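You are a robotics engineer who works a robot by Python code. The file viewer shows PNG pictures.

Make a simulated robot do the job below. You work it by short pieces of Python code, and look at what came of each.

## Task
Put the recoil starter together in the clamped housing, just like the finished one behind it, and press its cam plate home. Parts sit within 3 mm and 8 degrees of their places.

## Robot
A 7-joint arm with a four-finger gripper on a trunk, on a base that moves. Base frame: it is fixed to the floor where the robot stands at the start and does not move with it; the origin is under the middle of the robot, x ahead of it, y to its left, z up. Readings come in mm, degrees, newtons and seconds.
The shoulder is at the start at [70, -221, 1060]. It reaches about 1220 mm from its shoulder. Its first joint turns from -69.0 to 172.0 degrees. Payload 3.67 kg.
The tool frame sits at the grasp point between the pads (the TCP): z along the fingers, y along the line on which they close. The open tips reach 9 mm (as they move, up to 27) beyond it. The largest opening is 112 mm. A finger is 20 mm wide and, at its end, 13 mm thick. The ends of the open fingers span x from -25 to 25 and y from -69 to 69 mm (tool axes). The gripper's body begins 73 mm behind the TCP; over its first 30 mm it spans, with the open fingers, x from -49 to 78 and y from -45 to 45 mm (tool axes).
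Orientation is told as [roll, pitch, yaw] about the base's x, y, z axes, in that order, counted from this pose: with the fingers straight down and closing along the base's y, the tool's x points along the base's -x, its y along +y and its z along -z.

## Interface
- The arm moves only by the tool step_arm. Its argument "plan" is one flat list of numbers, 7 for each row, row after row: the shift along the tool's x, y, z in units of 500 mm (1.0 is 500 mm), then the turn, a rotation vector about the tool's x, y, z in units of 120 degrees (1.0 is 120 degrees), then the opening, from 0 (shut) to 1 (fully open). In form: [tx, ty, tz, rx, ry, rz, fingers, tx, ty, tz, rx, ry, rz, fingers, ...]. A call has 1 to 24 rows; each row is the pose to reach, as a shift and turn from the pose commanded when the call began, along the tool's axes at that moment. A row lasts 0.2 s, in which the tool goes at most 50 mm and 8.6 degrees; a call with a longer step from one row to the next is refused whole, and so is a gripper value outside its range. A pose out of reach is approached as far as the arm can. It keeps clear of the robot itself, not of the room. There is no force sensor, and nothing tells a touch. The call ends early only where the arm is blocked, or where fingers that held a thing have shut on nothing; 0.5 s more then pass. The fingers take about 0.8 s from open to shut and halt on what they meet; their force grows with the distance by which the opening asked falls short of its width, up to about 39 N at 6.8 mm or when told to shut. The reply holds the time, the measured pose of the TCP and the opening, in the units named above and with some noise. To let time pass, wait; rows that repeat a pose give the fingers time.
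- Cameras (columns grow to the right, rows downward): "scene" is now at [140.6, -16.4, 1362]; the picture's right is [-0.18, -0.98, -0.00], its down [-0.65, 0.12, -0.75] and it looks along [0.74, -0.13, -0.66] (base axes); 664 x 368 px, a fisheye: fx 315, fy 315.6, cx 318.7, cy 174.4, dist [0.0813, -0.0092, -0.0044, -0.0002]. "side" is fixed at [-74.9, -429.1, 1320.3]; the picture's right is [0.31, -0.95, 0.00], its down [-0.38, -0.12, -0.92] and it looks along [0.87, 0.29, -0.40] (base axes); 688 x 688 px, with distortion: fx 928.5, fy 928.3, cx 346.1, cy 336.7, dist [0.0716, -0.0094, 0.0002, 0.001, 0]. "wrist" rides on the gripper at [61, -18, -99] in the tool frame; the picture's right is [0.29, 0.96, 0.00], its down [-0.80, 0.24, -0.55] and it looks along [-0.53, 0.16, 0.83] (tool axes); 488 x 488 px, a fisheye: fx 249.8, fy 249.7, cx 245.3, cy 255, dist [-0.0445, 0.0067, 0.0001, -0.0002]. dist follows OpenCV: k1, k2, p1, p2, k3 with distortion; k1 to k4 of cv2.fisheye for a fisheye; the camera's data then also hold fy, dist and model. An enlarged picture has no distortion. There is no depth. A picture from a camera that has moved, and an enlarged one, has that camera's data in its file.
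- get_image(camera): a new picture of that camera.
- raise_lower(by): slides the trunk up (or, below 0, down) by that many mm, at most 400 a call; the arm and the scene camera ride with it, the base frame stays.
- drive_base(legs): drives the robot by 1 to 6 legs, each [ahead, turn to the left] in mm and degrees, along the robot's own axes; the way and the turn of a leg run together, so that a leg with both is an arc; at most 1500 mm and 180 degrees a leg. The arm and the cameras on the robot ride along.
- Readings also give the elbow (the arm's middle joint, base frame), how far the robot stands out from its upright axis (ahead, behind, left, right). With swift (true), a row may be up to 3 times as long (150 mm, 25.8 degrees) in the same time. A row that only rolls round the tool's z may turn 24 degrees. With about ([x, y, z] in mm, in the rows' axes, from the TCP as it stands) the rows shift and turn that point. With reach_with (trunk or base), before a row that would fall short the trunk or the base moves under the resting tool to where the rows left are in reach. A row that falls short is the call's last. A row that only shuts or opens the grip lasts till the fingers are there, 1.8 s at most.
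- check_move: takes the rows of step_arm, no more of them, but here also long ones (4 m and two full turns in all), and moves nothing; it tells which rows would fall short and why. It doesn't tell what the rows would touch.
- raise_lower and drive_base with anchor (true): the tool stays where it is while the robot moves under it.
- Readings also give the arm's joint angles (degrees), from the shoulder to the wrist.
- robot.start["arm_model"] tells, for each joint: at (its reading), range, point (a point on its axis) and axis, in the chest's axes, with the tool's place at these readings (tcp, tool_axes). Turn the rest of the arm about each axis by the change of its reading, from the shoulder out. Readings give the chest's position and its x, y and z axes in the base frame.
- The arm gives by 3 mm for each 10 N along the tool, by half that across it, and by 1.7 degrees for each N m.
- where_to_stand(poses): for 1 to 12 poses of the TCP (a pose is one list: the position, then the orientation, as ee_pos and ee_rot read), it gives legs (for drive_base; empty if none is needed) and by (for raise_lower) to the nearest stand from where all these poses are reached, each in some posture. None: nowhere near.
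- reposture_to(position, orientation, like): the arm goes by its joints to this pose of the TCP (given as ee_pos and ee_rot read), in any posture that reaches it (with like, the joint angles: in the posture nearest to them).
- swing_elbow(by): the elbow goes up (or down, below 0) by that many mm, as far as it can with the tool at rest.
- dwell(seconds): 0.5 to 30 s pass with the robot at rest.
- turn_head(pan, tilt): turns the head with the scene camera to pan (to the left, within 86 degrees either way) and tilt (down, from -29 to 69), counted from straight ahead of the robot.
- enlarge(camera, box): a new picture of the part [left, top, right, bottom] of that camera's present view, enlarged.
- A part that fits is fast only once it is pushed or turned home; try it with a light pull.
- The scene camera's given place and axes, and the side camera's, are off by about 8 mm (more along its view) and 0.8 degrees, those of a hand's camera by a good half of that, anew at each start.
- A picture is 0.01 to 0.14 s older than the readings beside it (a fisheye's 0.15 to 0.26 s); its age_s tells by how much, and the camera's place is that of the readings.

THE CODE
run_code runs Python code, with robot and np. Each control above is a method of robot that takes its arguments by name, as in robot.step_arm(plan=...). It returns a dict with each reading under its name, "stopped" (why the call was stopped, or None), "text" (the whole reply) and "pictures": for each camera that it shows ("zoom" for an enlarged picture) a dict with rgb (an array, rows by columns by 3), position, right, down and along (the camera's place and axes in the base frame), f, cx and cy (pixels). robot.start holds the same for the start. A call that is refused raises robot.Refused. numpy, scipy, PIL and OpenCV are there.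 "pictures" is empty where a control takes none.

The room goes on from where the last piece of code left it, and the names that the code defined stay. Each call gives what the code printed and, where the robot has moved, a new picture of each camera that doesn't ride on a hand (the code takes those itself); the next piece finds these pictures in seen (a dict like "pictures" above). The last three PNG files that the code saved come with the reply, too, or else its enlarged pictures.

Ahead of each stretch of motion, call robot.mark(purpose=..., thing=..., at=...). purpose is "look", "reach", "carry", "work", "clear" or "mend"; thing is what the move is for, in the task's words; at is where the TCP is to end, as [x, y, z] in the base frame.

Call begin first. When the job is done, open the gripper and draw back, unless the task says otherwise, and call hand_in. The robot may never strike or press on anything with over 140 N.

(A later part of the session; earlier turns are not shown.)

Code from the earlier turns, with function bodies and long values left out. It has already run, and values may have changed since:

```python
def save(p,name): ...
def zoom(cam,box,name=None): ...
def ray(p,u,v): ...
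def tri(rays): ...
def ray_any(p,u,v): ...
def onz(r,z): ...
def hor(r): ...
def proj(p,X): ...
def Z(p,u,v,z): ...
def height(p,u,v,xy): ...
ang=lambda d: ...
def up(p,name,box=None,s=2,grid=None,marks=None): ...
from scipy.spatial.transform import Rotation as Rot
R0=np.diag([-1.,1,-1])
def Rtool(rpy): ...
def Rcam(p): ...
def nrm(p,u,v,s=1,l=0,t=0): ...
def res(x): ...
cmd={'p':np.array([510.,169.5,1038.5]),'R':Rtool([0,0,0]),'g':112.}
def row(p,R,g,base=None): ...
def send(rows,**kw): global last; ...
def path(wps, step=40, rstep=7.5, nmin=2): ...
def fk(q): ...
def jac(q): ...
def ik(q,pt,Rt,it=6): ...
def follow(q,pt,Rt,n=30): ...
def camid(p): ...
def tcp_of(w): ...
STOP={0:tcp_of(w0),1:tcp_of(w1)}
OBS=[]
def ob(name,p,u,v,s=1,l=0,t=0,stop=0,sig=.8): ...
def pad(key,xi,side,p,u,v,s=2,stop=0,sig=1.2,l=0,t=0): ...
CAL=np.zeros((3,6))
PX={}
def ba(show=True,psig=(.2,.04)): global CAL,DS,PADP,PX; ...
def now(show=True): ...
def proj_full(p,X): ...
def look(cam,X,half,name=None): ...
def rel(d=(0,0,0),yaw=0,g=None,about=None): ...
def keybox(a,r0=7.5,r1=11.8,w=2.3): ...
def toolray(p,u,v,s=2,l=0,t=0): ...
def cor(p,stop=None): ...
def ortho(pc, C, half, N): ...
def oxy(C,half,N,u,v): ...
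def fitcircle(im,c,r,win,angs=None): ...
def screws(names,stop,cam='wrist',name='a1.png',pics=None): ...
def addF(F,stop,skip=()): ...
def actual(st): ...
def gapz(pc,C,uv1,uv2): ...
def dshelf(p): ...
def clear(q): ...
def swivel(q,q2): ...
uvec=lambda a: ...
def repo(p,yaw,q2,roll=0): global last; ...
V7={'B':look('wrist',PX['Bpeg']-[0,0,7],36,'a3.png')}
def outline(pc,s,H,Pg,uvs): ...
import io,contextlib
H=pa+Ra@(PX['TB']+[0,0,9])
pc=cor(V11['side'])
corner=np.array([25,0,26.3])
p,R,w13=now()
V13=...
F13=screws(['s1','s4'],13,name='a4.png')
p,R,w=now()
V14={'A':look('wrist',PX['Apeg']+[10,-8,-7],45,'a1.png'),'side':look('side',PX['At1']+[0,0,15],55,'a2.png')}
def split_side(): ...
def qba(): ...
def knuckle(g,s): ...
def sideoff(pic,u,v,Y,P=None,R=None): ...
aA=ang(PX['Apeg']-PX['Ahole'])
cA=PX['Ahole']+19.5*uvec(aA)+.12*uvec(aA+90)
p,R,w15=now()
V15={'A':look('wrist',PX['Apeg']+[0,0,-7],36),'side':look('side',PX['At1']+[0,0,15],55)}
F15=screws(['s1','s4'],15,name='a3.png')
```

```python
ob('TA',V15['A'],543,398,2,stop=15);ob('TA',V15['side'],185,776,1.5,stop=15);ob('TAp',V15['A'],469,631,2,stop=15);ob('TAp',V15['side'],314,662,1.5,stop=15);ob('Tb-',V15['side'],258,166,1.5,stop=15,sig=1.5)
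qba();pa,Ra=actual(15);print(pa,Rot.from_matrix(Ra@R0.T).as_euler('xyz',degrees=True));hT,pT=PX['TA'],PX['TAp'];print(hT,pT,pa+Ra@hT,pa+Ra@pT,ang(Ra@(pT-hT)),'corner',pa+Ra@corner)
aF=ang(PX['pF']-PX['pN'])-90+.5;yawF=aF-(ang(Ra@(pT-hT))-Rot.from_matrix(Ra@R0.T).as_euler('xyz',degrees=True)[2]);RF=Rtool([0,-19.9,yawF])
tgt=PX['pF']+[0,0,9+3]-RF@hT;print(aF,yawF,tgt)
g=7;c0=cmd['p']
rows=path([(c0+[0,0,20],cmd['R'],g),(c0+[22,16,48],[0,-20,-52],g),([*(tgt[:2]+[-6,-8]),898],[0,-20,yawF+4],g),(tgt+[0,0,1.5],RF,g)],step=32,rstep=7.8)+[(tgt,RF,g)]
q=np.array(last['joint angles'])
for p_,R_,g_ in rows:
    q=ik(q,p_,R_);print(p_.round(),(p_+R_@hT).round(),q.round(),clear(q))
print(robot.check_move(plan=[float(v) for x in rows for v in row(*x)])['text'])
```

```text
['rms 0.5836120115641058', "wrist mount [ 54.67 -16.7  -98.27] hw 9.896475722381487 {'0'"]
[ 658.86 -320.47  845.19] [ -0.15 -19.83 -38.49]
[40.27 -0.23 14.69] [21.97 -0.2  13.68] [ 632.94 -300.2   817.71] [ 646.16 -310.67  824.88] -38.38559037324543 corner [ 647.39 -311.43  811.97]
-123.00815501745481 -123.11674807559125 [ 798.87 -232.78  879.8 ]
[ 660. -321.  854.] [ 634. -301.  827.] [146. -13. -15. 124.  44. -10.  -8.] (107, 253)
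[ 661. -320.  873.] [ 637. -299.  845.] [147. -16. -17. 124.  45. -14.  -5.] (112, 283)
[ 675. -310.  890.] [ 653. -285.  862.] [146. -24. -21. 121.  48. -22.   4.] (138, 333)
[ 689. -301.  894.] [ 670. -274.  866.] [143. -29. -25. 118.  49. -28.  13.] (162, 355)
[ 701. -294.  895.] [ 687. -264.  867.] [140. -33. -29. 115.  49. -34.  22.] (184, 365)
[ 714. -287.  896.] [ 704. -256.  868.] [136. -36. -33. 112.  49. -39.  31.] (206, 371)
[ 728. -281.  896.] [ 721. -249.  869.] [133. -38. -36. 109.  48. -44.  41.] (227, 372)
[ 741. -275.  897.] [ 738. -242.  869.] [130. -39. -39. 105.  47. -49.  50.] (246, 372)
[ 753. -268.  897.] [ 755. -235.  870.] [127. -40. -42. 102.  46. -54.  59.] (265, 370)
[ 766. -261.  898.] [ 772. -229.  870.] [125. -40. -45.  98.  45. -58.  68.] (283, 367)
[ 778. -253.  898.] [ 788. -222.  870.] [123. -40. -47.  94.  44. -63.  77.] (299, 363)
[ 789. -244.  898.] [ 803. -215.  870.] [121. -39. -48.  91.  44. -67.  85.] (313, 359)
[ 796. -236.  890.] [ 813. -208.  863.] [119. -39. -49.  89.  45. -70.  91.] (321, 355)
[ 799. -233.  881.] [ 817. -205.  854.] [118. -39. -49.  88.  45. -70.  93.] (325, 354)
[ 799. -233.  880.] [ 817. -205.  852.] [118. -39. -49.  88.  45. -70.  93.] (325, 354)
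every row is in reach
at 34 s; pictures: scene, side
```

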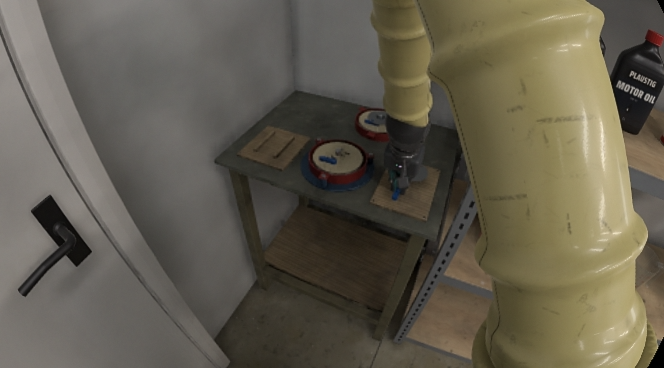

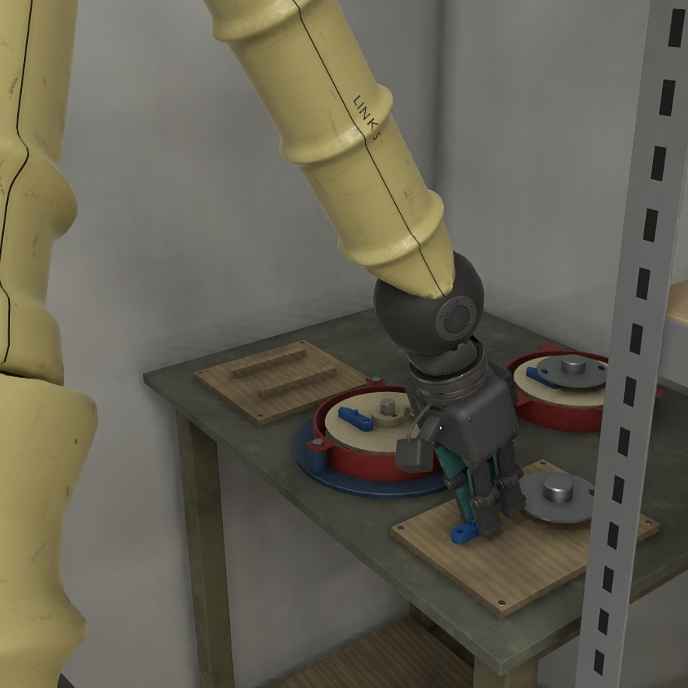

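```python
robot.mark(purpose='carry',thing='second pawl',at=[float(tgt[0]),float(tgt[1]),871.5])
r=send(rows)
p,R,w16=now();STOP[16]=(p,R)
V16={'A':look('wrist',PX['pF']+[-14,4,10],42,'a1.png'),'side':look('side',PX['pF']+[-10,-8,14],50,'a2.png'),'h':look('wrist',PX['pF']+[0,0,6],14,'a3.png')}
print(V16['side']['age_s'],V16['A']['age_s'])
```

```text
rows 15 stopped None t 39.4 
 cmd [ 798.87 -232.78  879.8 ] [   0.    -19.9  -123.12] 7 
 got [798.7, -232.1, 879.4] [0.1, -19.9, -123.3] 11.8 
 q [133.9, -8.8, -4.1, 87.8, -8.3, -58.2, 130.9] elbow [464.5, -145.5, 1389.2] chest [-0.2, -0.9, 1060.9]
 true tcp [ 798.21 -231.97  879.9 ] [  -0.03  -19.86 -123.06] err [-0.66  0.81  0.09] [ 0.05 -0.    0.05]
0.07 0.24
at 39 s; pictures: scene, side, a1.png, a2.png, a3.png
```

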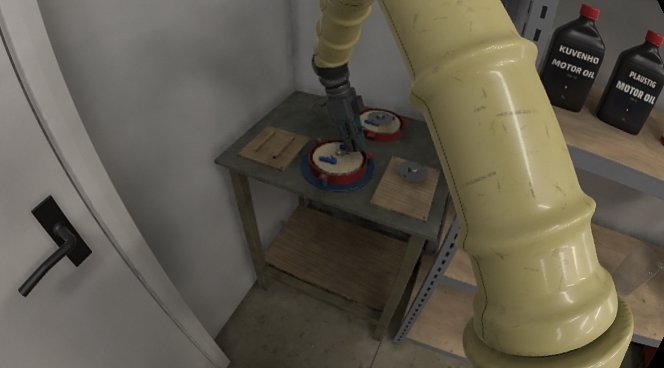

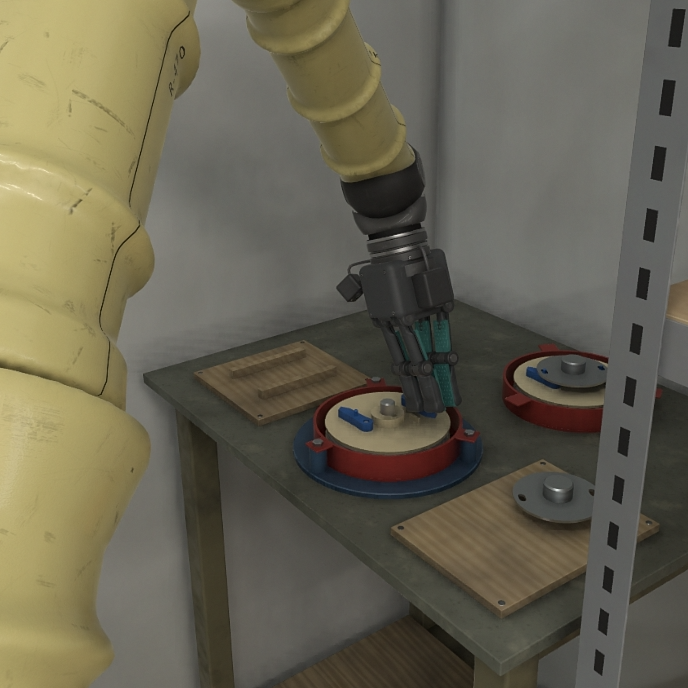

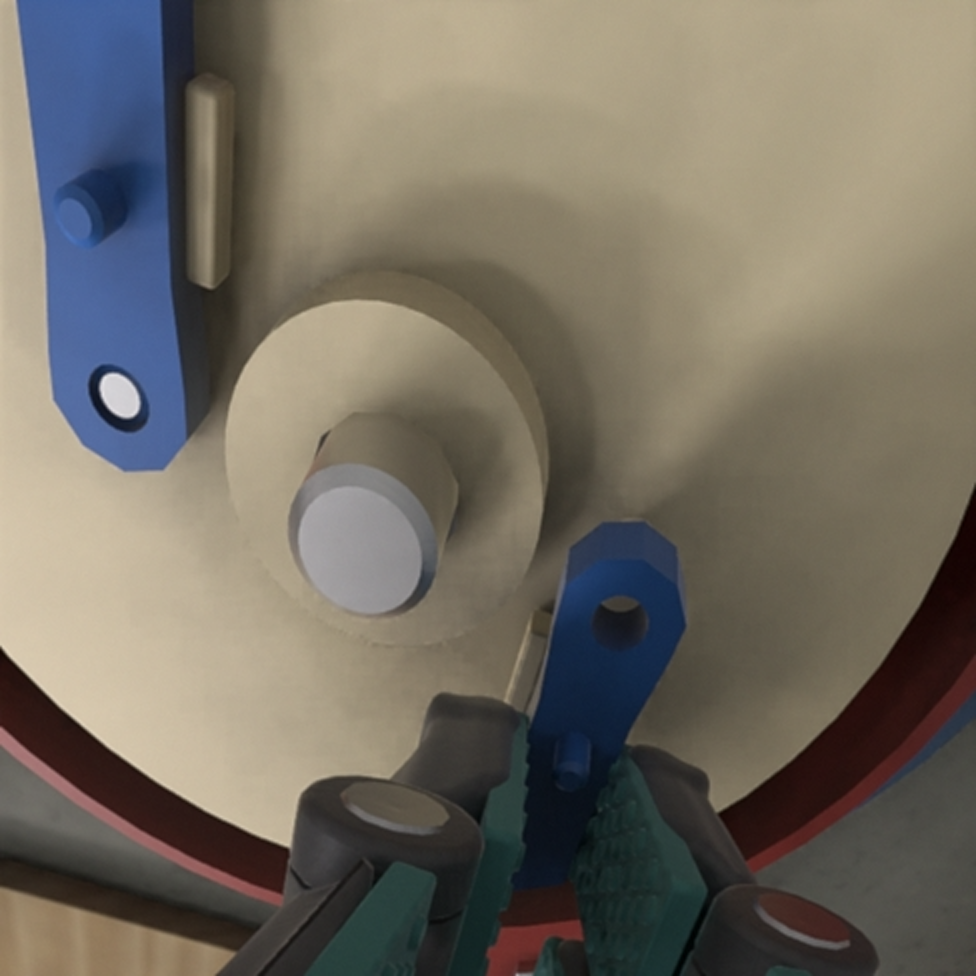

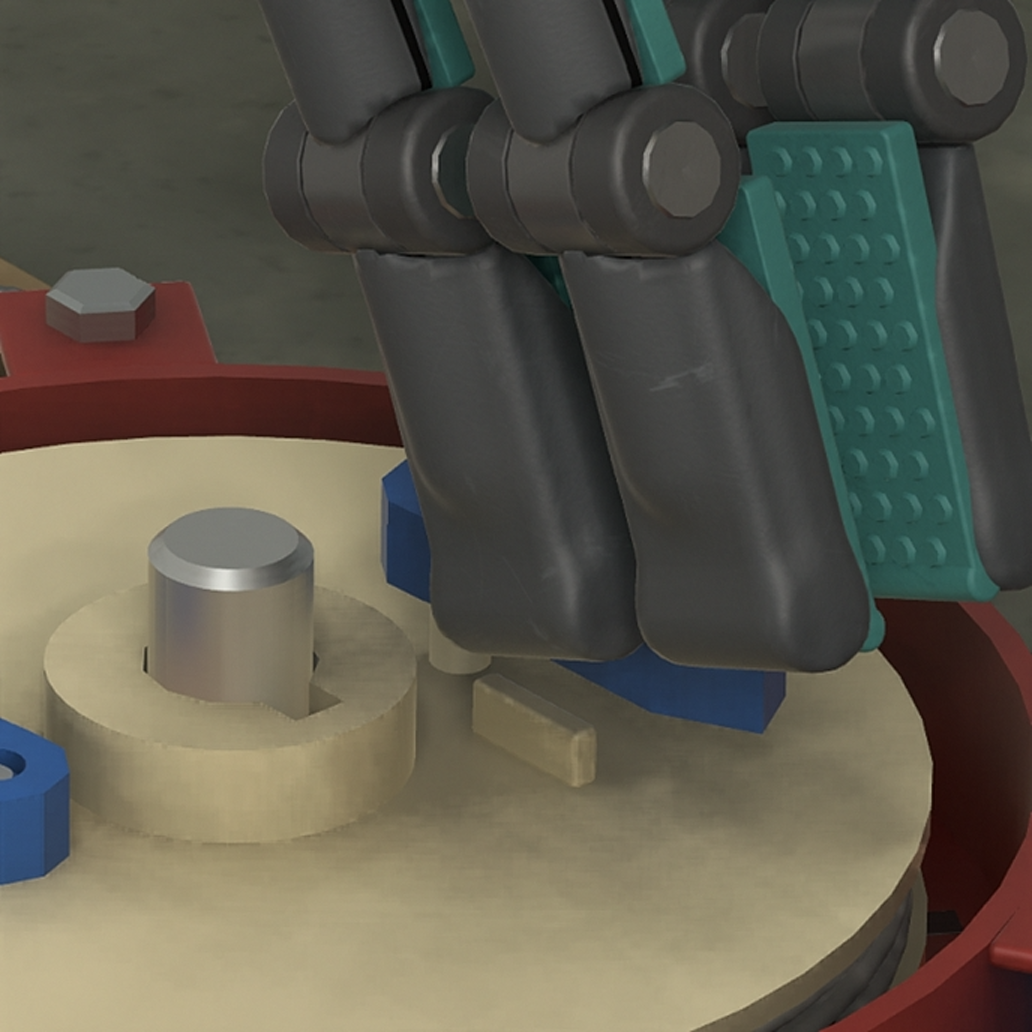

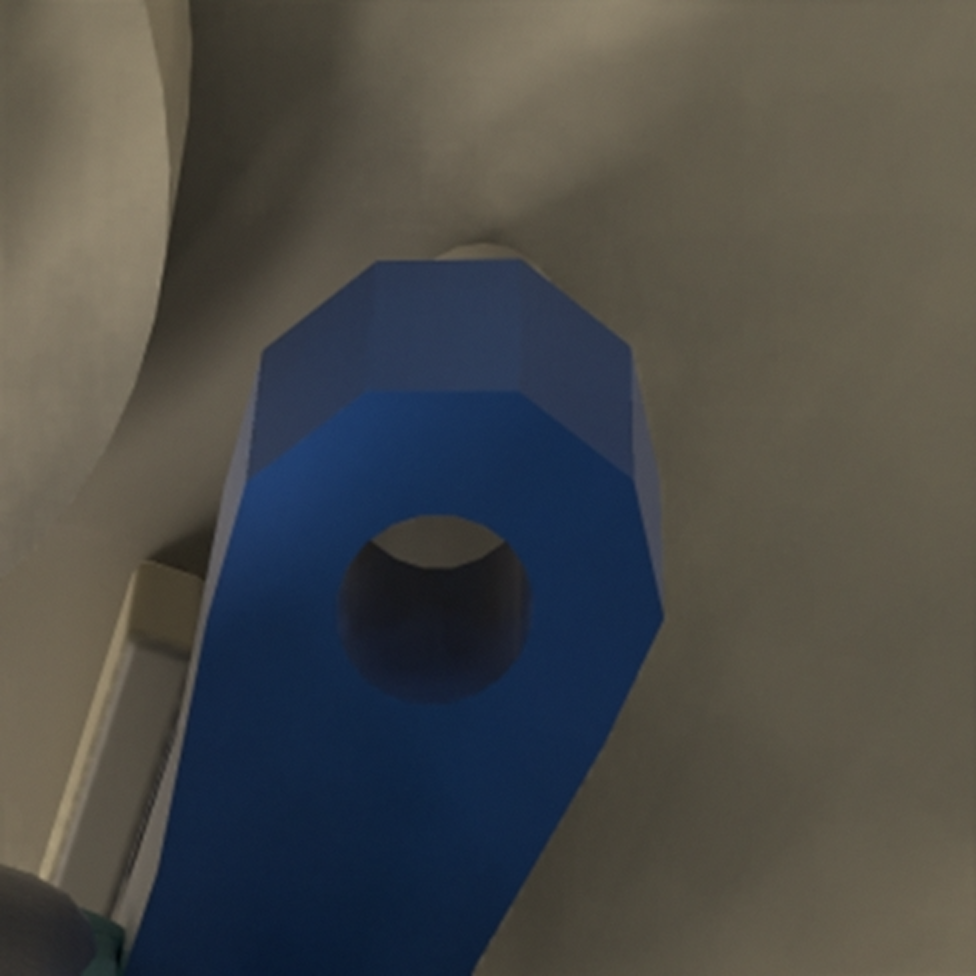

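```python
ob('post',V16['A'],360,549,2,stop=16);ob('pN',V16['A'],120,395,2,stop=16,sig=1.5)
F16=screws(['pscrew2','bolt2'],16,name='a1.png');addF(F16,16)
qba();pa,Ra=actual(16);print(pa,pa-cmd['p'],Rot.from_matrix(Ra@R0.T).as_euler('xyz',degrees=True))
h2=onz(toolray(V16['h'],436,611),PX['TA'][2]);p2=onz(toolray(V16['A'],569,782),PX['TAp'][2]);print('in hand',h2,PX['TA'],p2,PX['TAp'])
H=pa+Ra@h2;print('hole top',H,'pin',PX['pF'],'move',PX['pF']-H,'dir',ang(Ra@(p2-h2)),'corner',pa+Ra@corner)
pc=cor(V16['side']);print('pin foot now',Z(pc,460.5/1.5,658/1.5,PX['pF'][2]-8),'before',Z(cor(V7['side']),787/1.5,469/1.5,PX['pF'][2]-8))
print(sideoff(V16['side'],683,170,knuckle(11.8,-1)*[-1,1,1],pa,Ra),sideoff(V16['side'],973,57,knuckle(11.8,1)*[-1,1,1],pa,Ra))
circ=lambda C,r_,n=24:np.array([C+r_*uvec(a) for a in np.arange(n)*360/n])
up(V16['h'],'a2.png',marks=proj(cor(V16['h'],16),circ(PX['pF']-[0,0,8],3)))
```

```text
Traceback (most recent call last):
  File "code47", line 2, in <module>
    F16=screws(['pscrew2','bolt2'],16,name='a1.png');addF(F16,16)
  File "code21", line 28, in screws
    z=pics[n] if pics else look(cam,PX[n],16);pc=cor(z);im=ortho(pc,PX[n],10,240)
                           ~~~~^^^^^^^^^^^^^^
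  File "code16", line 15, in look
    z=zoom(cam,[max(0,round(u-h)),max(0,round(v-h)),min(W,round(u+h)),min(H,round(v+h))])
  File "code3", line 3, in zoom
    r=robot.enlarge(camera=cam,box=[int(b) for b in box]); p=r['pictures']['zoom']
Refused: the op, or a key or number that it needs
at 39 s; pictures: none, as the robot has not moved
```

```python
for n in ['pscrew','pscrew2','bolt1','bolt2','bolt3','s1','s2']: print(n,proj_full(cor(w16),PX[n]))
F16=screws(['bolt2','bolt1'],16,name='a1.png');addF(F16,16,skip=['bolt1'])
qba();pa,Ra=actual(16);print(pa,pa-cmd['p'],Rot.from_matrix(Ra@R0.T).as_euler('xyz',degrees=True))
h2=onz(toolray(V16['h'],436,611),PX['TA'][2]);p2=onz(toolray(V16['A'],569,782),PX['TAp'][2]);print('in hand',h2,PX['TA'],p2,PX['TAp'])
H=pa+Ra@h2;print('hole top',H,'pin',PX['pF'],'move',PX['pF']-H,'dir',ang(Ra@(p2-h2)),'corner',pa+Ra@corner)
pc=cor(V16['side']);print('pin foot now',Z(pc,460.5/1.5,658/1.5,PX['pF'][2]-8),'before',Z(cor(V7['side']),787/1.5,469/1.5,PX['pF'][2]-8))
print(sideoff(V16['side'],683,170,knuckle(11.8,-1)*[-1,1,1],pa,Ra),sideoff(V16['side'],973,57,knuckle(11.8,1)*[-1,1,1],pa,Ra))
circ=lambda C,r_,n=24:np.array([C+r_*uvec(a) for a in np.arange(n)*360/n])
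up(V16['h'],'a2.png',marks=proj(cor(V16['h'],16),circ(PX['pF']-[0,0,8],3)))
```

```text
pscrew [[153.28 -86.35]]
pscrew2 [[424.29  -4.81]]
bolt1 [[67.4  99.57]]
bolt2 [[371.77  25.83]]
bolt3 [[249.29 242.14]]
s1 [[100.45 218.  ]]
s2 [[280.92 267.95]]
bolt2 offset [0.04 1.15 0.  ] r 5.5
bolt1 offset [-0.    0.62  0.  ] r 5.41
['rms 0.5810002696722788', "wrist mount [ 54.63 -16.69 -98.13] hw 9.889052513127892 {'0'"]
[ 798.03 -232.73  880.06] [-0.85  0.05  0.25] [  -0.03  -19.86 -123.07]
in hand [40.27 -0.05 14.83] [40.23 -0.22 14.83] [21.79 -0.2  13.81] [21.93 -0.19 13.81]
hole top [ 815.9  -205.18  852.43] pin [ 816.71 -205.05  840.12] move [  0.81   0.13 -12.31] dir -123.58359589876274 corner [ 805.97 -220.51  846.83]
pin foot now [ 817.02 -205.29  832.12] before [ 816.21 -205.15  832.12]
[-0.71  0.76 -1.11] [-0.57  0.72 -0.93]
at 39 s; pictures: a1.png, a2.png
```

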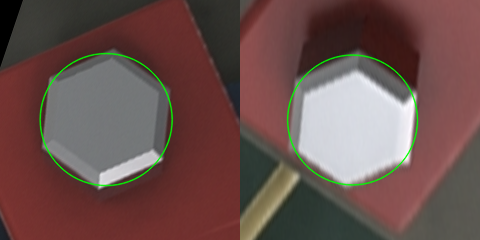

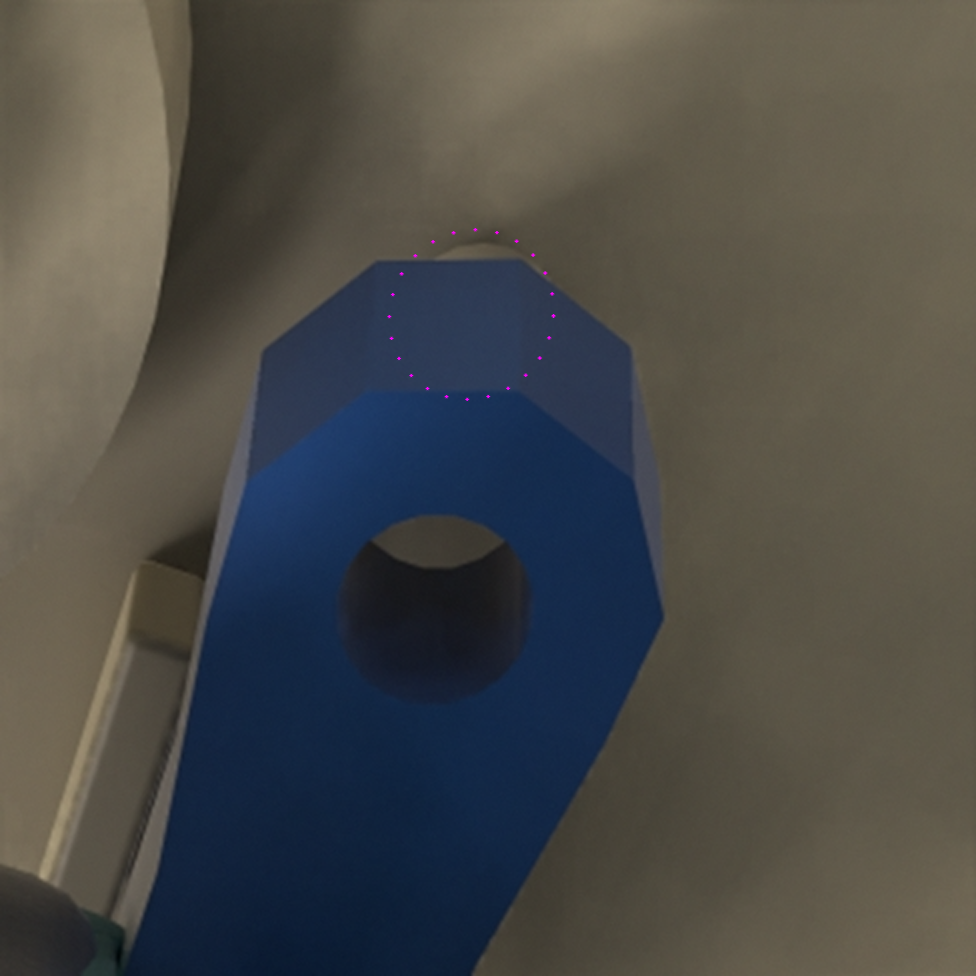

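```python
aP=-123.3;e=uvec(aP);s_=uvec(aP+90)
def off(pic,u,v,X):
    o,d=ray(cor(pic),(u+.5)/1.5-.5,(v+.5)/1.5-.5);w=o+d*((X-o)@d)-X;rt=np.cross(d,[0,0,1]);rt/=np.linalg.norm(rt);return round(w@rt,2),round(w@np.cross(rt,d),2)
for (u,v),(t,s,z) in [((764,732),(43.9,-.9,-9)),((787,697),(39.9,6.2,-9)),((382,480),(-6.13,-4.7,0)),((386,503),(-2.1,-7.25,0)),((386,580),(-2.1,-7.25,-9)),((649,709),(33.9,-5.85,-9))]:
    print((t,s,z),'right,up',off(V16['side'],u,v,H+e*t+s_*s+[0,0,z]))
print('pin',off(V16['side'],460.5,658,PX['pF']-[0,0,8]),'post',off(V16['side'],231,538,PX['post']))
p15,R15=actual(15);print('control',off(V15['side'],326,524,p15+R15@knuckle(11.8,-1)),off(V15['side'],81,353,p15+R15@knuckle(11.8,1)))
```

```text
(43.9, -0.9, -9) right,up (np.float64(0.07), np.float64(-0.5))
(39.9, 6.2, -9) right,up (np.float64(-0.07), np.float64(-0.79))
(-6.13, -4.7, 0) right,up (np.float64(-0.01), np.float64(-0.81))
(-2.1, -7.25, 0) right,up (np.float64(-0.42), np.float64(-0.91))
(-2.1, -7.25, -9) right,up (np.float64(-0.32), np.float64(-0.43))
(33.9, -5.85, -9) right,up (np.float64(-0.38), np.float64(-0.44))
pin (np.float64(0.27), np.float64(0.14)) post (np.float64(-0.0), np.float64(0.01))
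control (np.float64(0.74), np.float64(-0.05)) (np.float64(0.56), np.float64(0.14))
at 39 s; pictures: none, as the robot has not moved
```

```python
ab=H-pa;ab[2]=0
r=send([rel([.7,-.45,-1.5],.3,about=ab),rel([.7,-.45,-3.2],.3,about=ab),rel([.7,-.45,-5.5],.3,about=ab),rel([.7,-.45,-8.1],.3,about=ab)])
p,R,w17=now()
V17={'A':look('wrist',PX['pF']+[-6,-4,6],30,'a1.png'),'side':look('side',PX['pF']+[-10,-8,14],50,'a2.png')}
```

```text
rows 4 stopped None t 40.5 
 cmd [ 799.72 -233.32  871.7 ] [   0.    -19.9  -122.82] 7 
 got [800.1, -233.8, 871.1] [0.0, -19.9, -122.6] 11.8 
 q [133.3, -8.8, -4.1, 87.7, -8.4, -57.6, 130.6] elbow [470.4, -145.3, 1385.8] chest [-0.2, -0.9, 1060.9]
 true tcp [ 797.74 -231.05  872.03] [  -0.17  -19.97 -122.58] err [-1.97  2.28  0.33] [0.03 0.17 0.18]
at 40 s; pictures: scene, side, a1.png, a2.png
```

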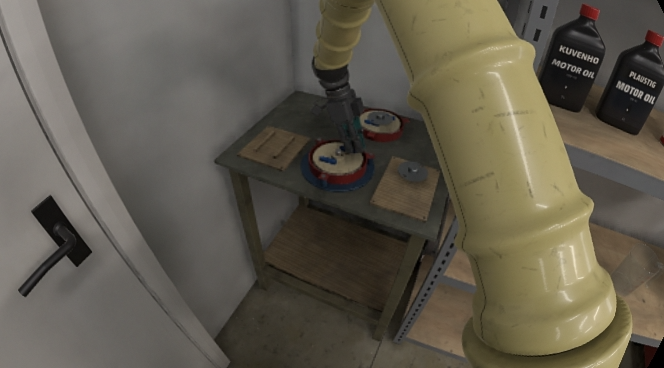

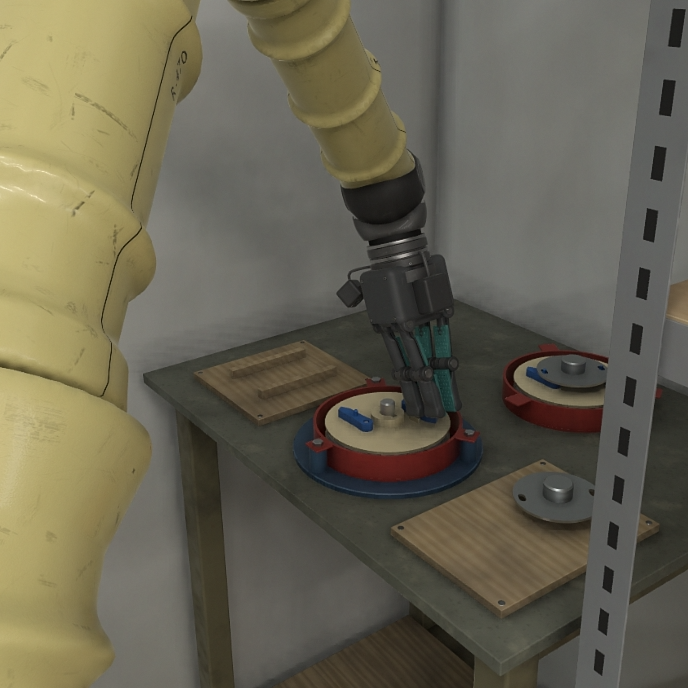

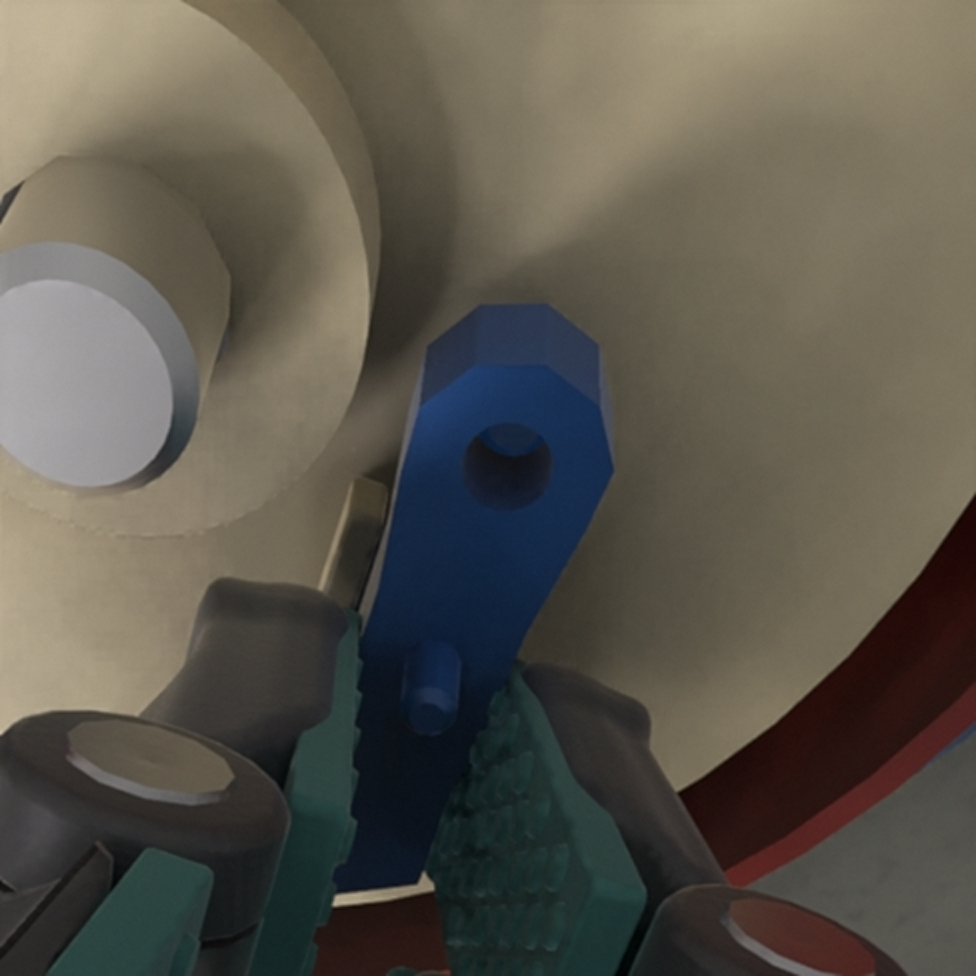

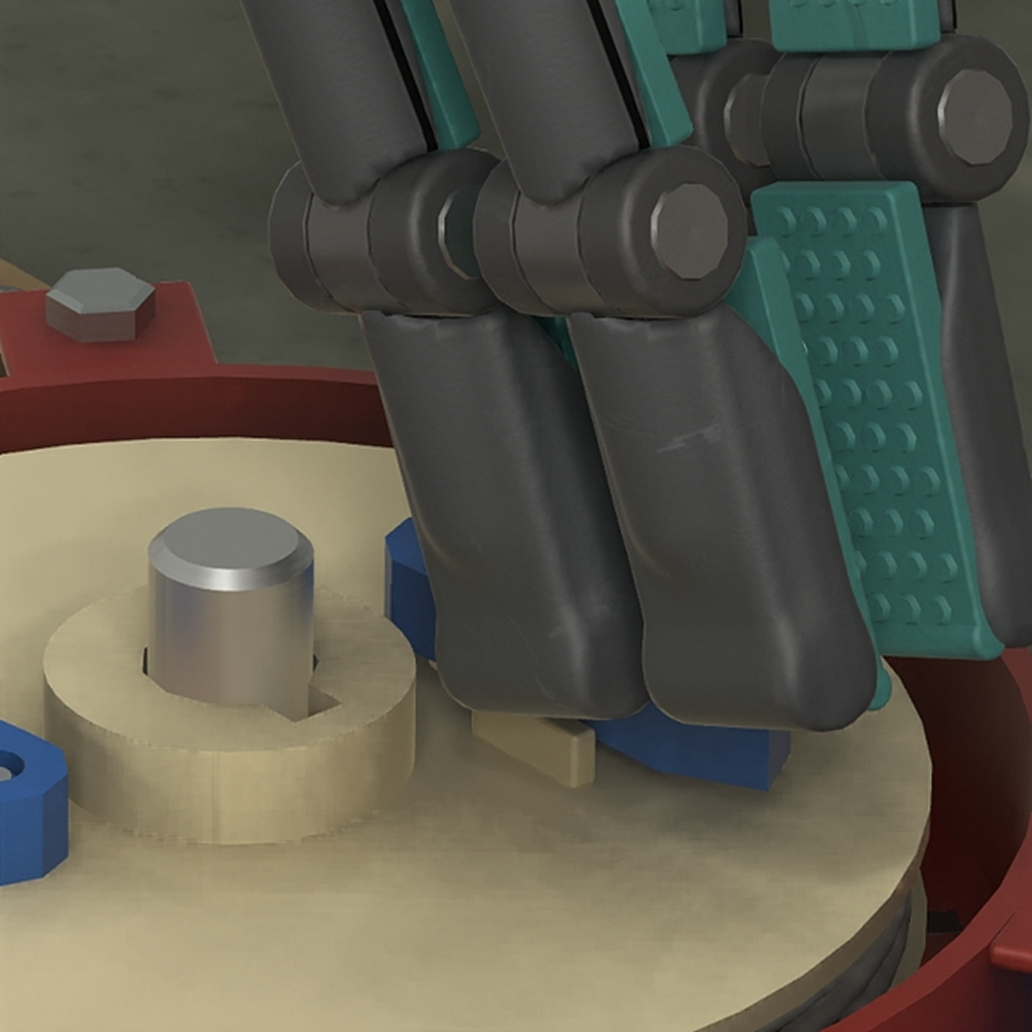

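```python
r=send([rel([0,0,-.6]),rel([0,0,-.6],g=18)])
p,R,w18=now();STOP[18]=(p,R)
V18={'A':look('wrist',PX['pF']+[-14,4,5],42,'a1.png'),'side':look('side',PX['pF']+[-10,-8,14],50,'a2.png')}
```

```text
rows 2 stopped None t 41.1 
 cmd [ 799.72 -233.32  871.1 ] [   0.    -19.9  -122.82] 18 
 got [799.6, -234.1, 871.7] [-0.1, -19.9, -122.6] 18.2 
 q [133.2, -8.8, -4.1, 87.8, -8.4, -57.5, 130.5] elbow [468.4, -141.8, 1387.2] chest [-0.2, -0.9, 1060.8]
 true tcp [ 797.73 -232.76  870.  ] [  -0.11  -19.94 -122.59] err [-1.98  0.57 -1.11] [0.03 0.11 0.19]
at 41 s; pictures: scene, side, a1.png, a2.png
```

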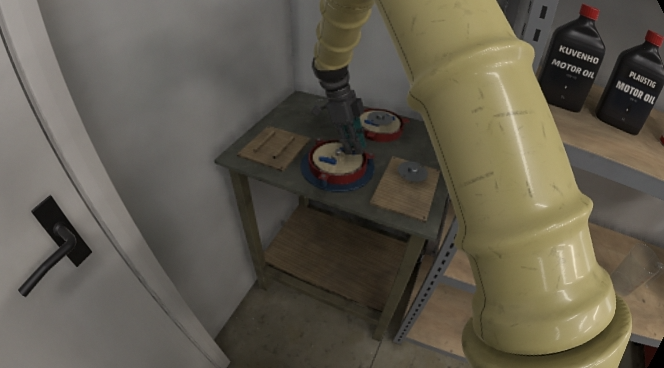

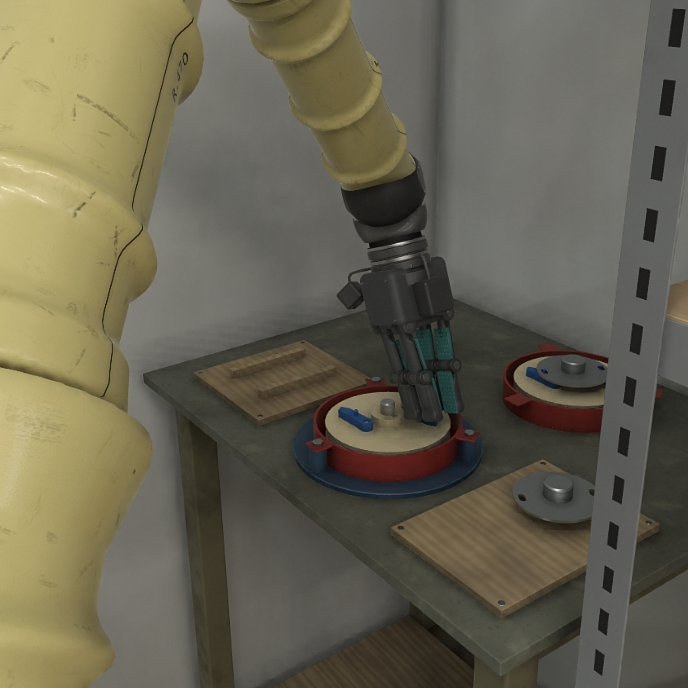

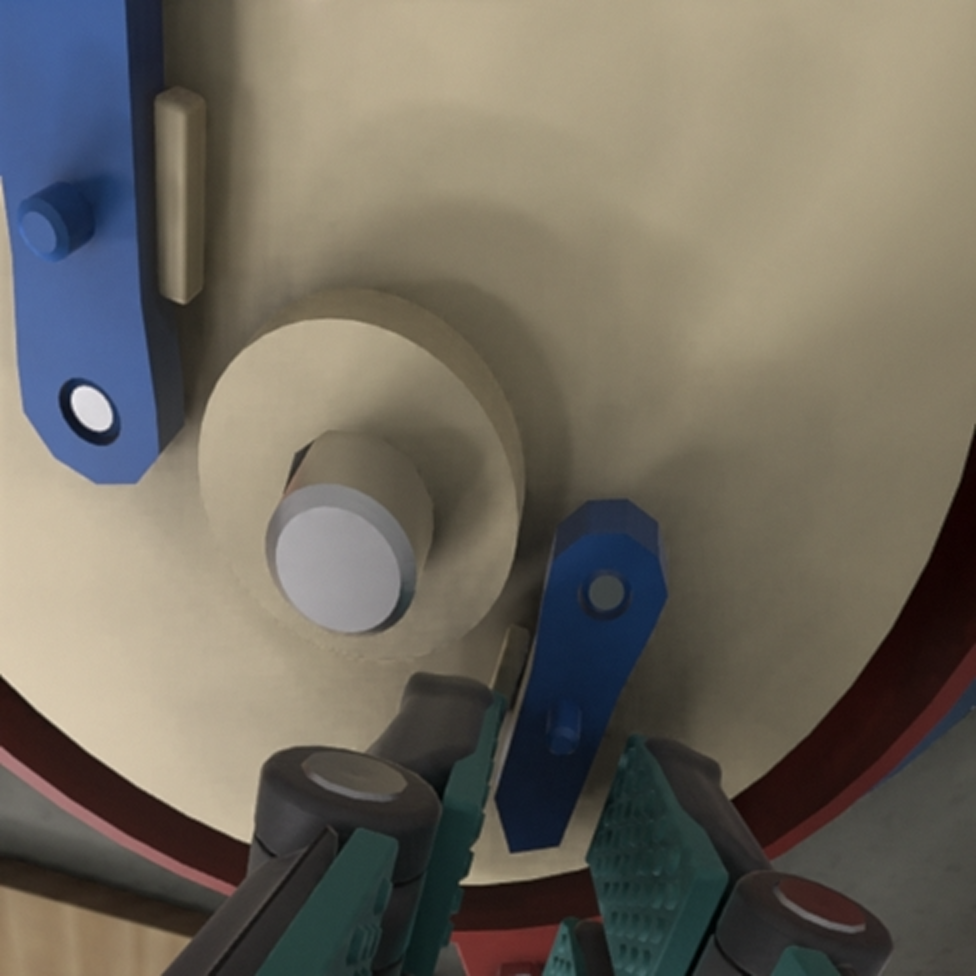

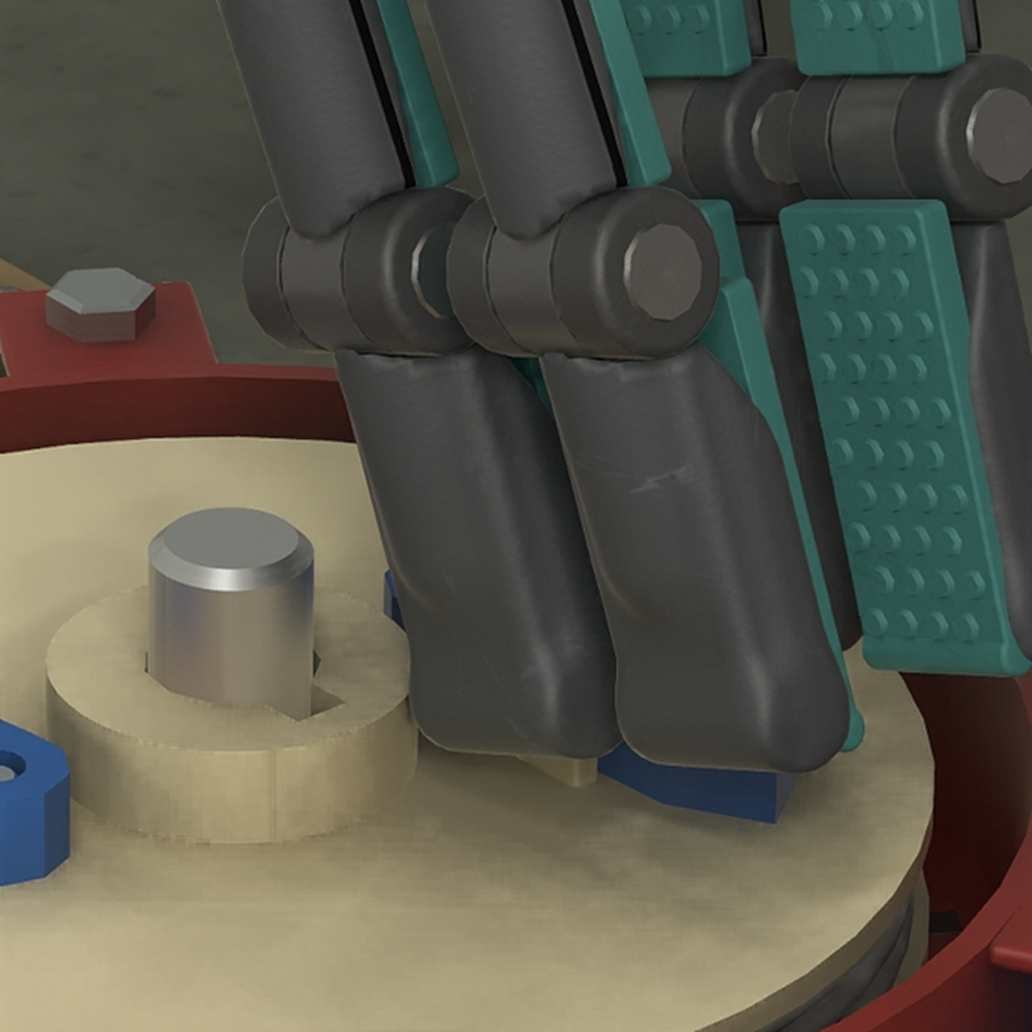

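```python
aS=ang(PX['slot2']-PX['slot1']);K=PX['knob'];c0=cmd['p'];print(aS,K)
hov=np.array([K[0]+.6,K[1]-.2,K[2]+27+7])
rows=path([(c0+[0,0,22],cmd['R'],18),(c0+[-12,-22,36],[0,-16,-114],30),(hov+[8,14,18],[0,-2,aS-5],42),(hov+[0,0,1.5],[0,0,aS],42)],step=32,rstep=7.8)+[(hov,Rtool([0,0,aS]),42)]
q=np.array(last['joint angles'])
for p_,R_,g_ in rows:
    q=ik(q,p_,R_);print(p_.round(),round((p_+R_@corner)[2]),round(g_),q.round(),clear(q))
print(robot.check_move(plan=[float(v) for x in rows for v in row(*x)])['text'])
for q2 in[0,5,10,14]: print(q2,clear(swivel(q,q2)))
```

```text
-65.61942101715192 [ 708.4  -378.91  839.03]
[ 800. -233.  881.] 848 18 [134.  -9.  -4.  88.  -8. -58. 130.] (211, 200)
[ 799. -235.  897.] 864 20 [136.  -8.  -4.  88.  -9. -58. 129.] (205, 197)
[ 788. -255.  907.] 875 30 [139.  -5.  -3.  92. -11. -54. 123.] (177, 175)
[ 778. -272.  907.] 875 32 [140.  -2.  -2.  95. -14. -51. 116.] (149, 151)
[ 766. -289.  906.] 875 34 [142.   2.  -1.  98. -17. -48. 110.] (118, 126)
[ 755. -307.  904.] 874 36 [143.   6.  -0. 101. -19. -45. 104.] (86, 104)
[ 743. -325.  901.] 872 38 [144.  10.   0. 103. -22. -44.  97.] (53, 85)
[ 731. -343.  897.] 869 40 [145.  14.   1. 105. -25. -42.  91.] (20, 71)
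[ 720. -361.  892.] 865 42 [146.  19.   1. 106. -28. -42.  84.] (-13, 58)
[ 712. -374.  882.] 855 42 [146.  22.   1. 106. -30. -42.  79.] (-37, 45)
[ 709. -379.  875.] 848 42 [146.  23.   1. 106. -31. -42.  77.] (-46, 39)
[ 709. -379.  873.] 847 42 [146.  23.   1. 106. -31. -42.  77.] (-46, 38)
every row is in reach
0 (61, 134)
5 (40, 105)
10 (16, 82)
14 (-3, 69)
at 41 s; pictures: scene, side
```

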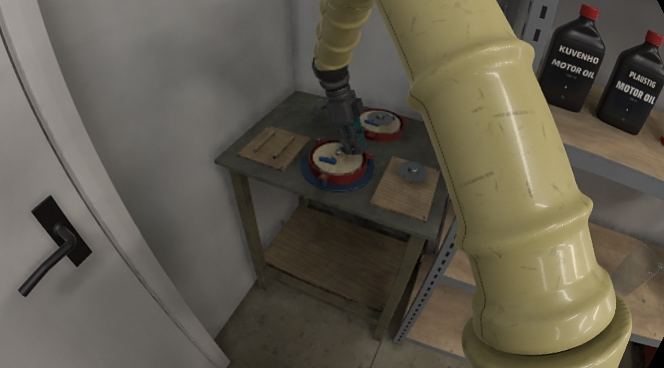

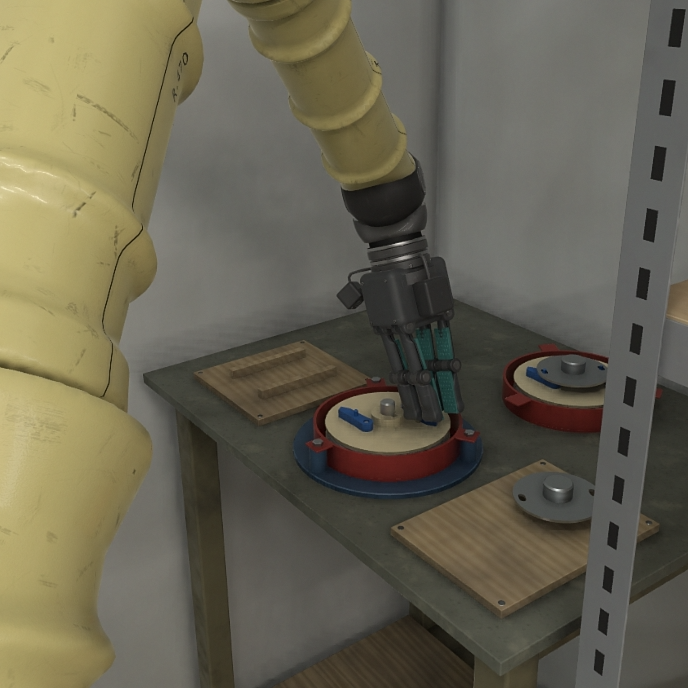

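```python
hov=np.array([K[0]+.6,K[1]-.2,K[2]+27+11])
lift=[rel([0,0,9]),rel([0,0,26]),rel([-3,-5,37],g=42)]
ql=follow(np.array(last['joint angles']),lift[-1][0],lift[-1][1])[-1];qc=swivel(follow(ql,hov,Rtool([0,0,aS]))[-1],0)
ok=True
for s in np.linspace(0,1,9):
    x=ql+(qc-ql)*s;p_,R_,_,_=fk(x);low=min((p_+R_@[a,b,27])[2] for a in(-25,25) for b in(-30,30));print(p_.round(),round(low),clear(x));ok&=low>846 and clear(x)[0]>45
assert ok
robot.mark(purpose='clear',thing='second pawl',at=[float(v) for v in lift[-1][0]])
r=send(lift)
p,R,w19=now();STOP[19]=(p,R);V19={'A':look('wrist',PX['post']+[0,0,-12],50)}
robot.mark(purpose='reach',thing='cam plate',at=[float(K[0]),float(K[1]),852.])
r=repo(hov,aS,0)
p,R,w20=now();STOP[20]=(p,R)
V20={'cam':look('wrist',K-[0,0,12],48,'a1.png'),'side':look('side',PX['post']-[0,0,15],62,'a2.png'),'scene':look('scene',PX['post']-[0,0,15],62),'side2':look('side',K+[0,0,25],62)};up(V19['A'],'a3.png')
```

```text
[ 797. -238.  908.] 874 (206, 199)
[ 787. -256.  903.] 868 (191, 190)
[ 777. -274.  899.] 864 (174, 181)
[ 767. -291.  895.] 860 (157, 173)
[ 756. -309.  891.] 858 (139, 164)
[ 745. -326.  887.] 856 (120, 156)
[ 734. -344.  884.] 854 (101, 149)
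[ 722. -361.  880.] 852 (81, 141)
[ 709. -379.  877.] 850 (61, 135)
rows 3 stopped None t 42.3 
 cmd [ 796.72 -238.32  908.1 ] [   0.    -19.9  -122.82] 42 
 got [796.6, -239.2, 907.5] [0.0, -19.9, -122.6] 42.0 
 q [136.1, -8.6, -4.5, 88.0, -8.0, -59.8, 129.2] elbow [452.1, -144.7, 1405.0] chest [-0.1, -0.9, 1060.9]
 true tcp [ 794.25 -236.81  907.54] [  -0.04  -19.82 -122.57] err [-2.47  1.52 -0.57] [ 0.09 -0.01  0.23]
like [142.48  -0.   -18.05 106.4   17.55 -38.81  37.29] stopped None t 45.4 
 got [708.8, -379.6, 877.0] [0.1, -0.1, -65.6] 42.0 
 q [142.5, 0.1, -18.0, 106.4, 17.4, -38.7, 37.5] elbow [415.0, -233.0, 1451.8] chest [0.7, -0.4, 1059.6]
 true tcp [ 706.84 -377.58  876.47] [ -0.02   0.03 -65.72] err [-2.16  1.53 -0.57] [ 0.01  0.03 -0.1 ]
at 45 s; pictures: scene, side, a1.png, a2.png, a3.png
```

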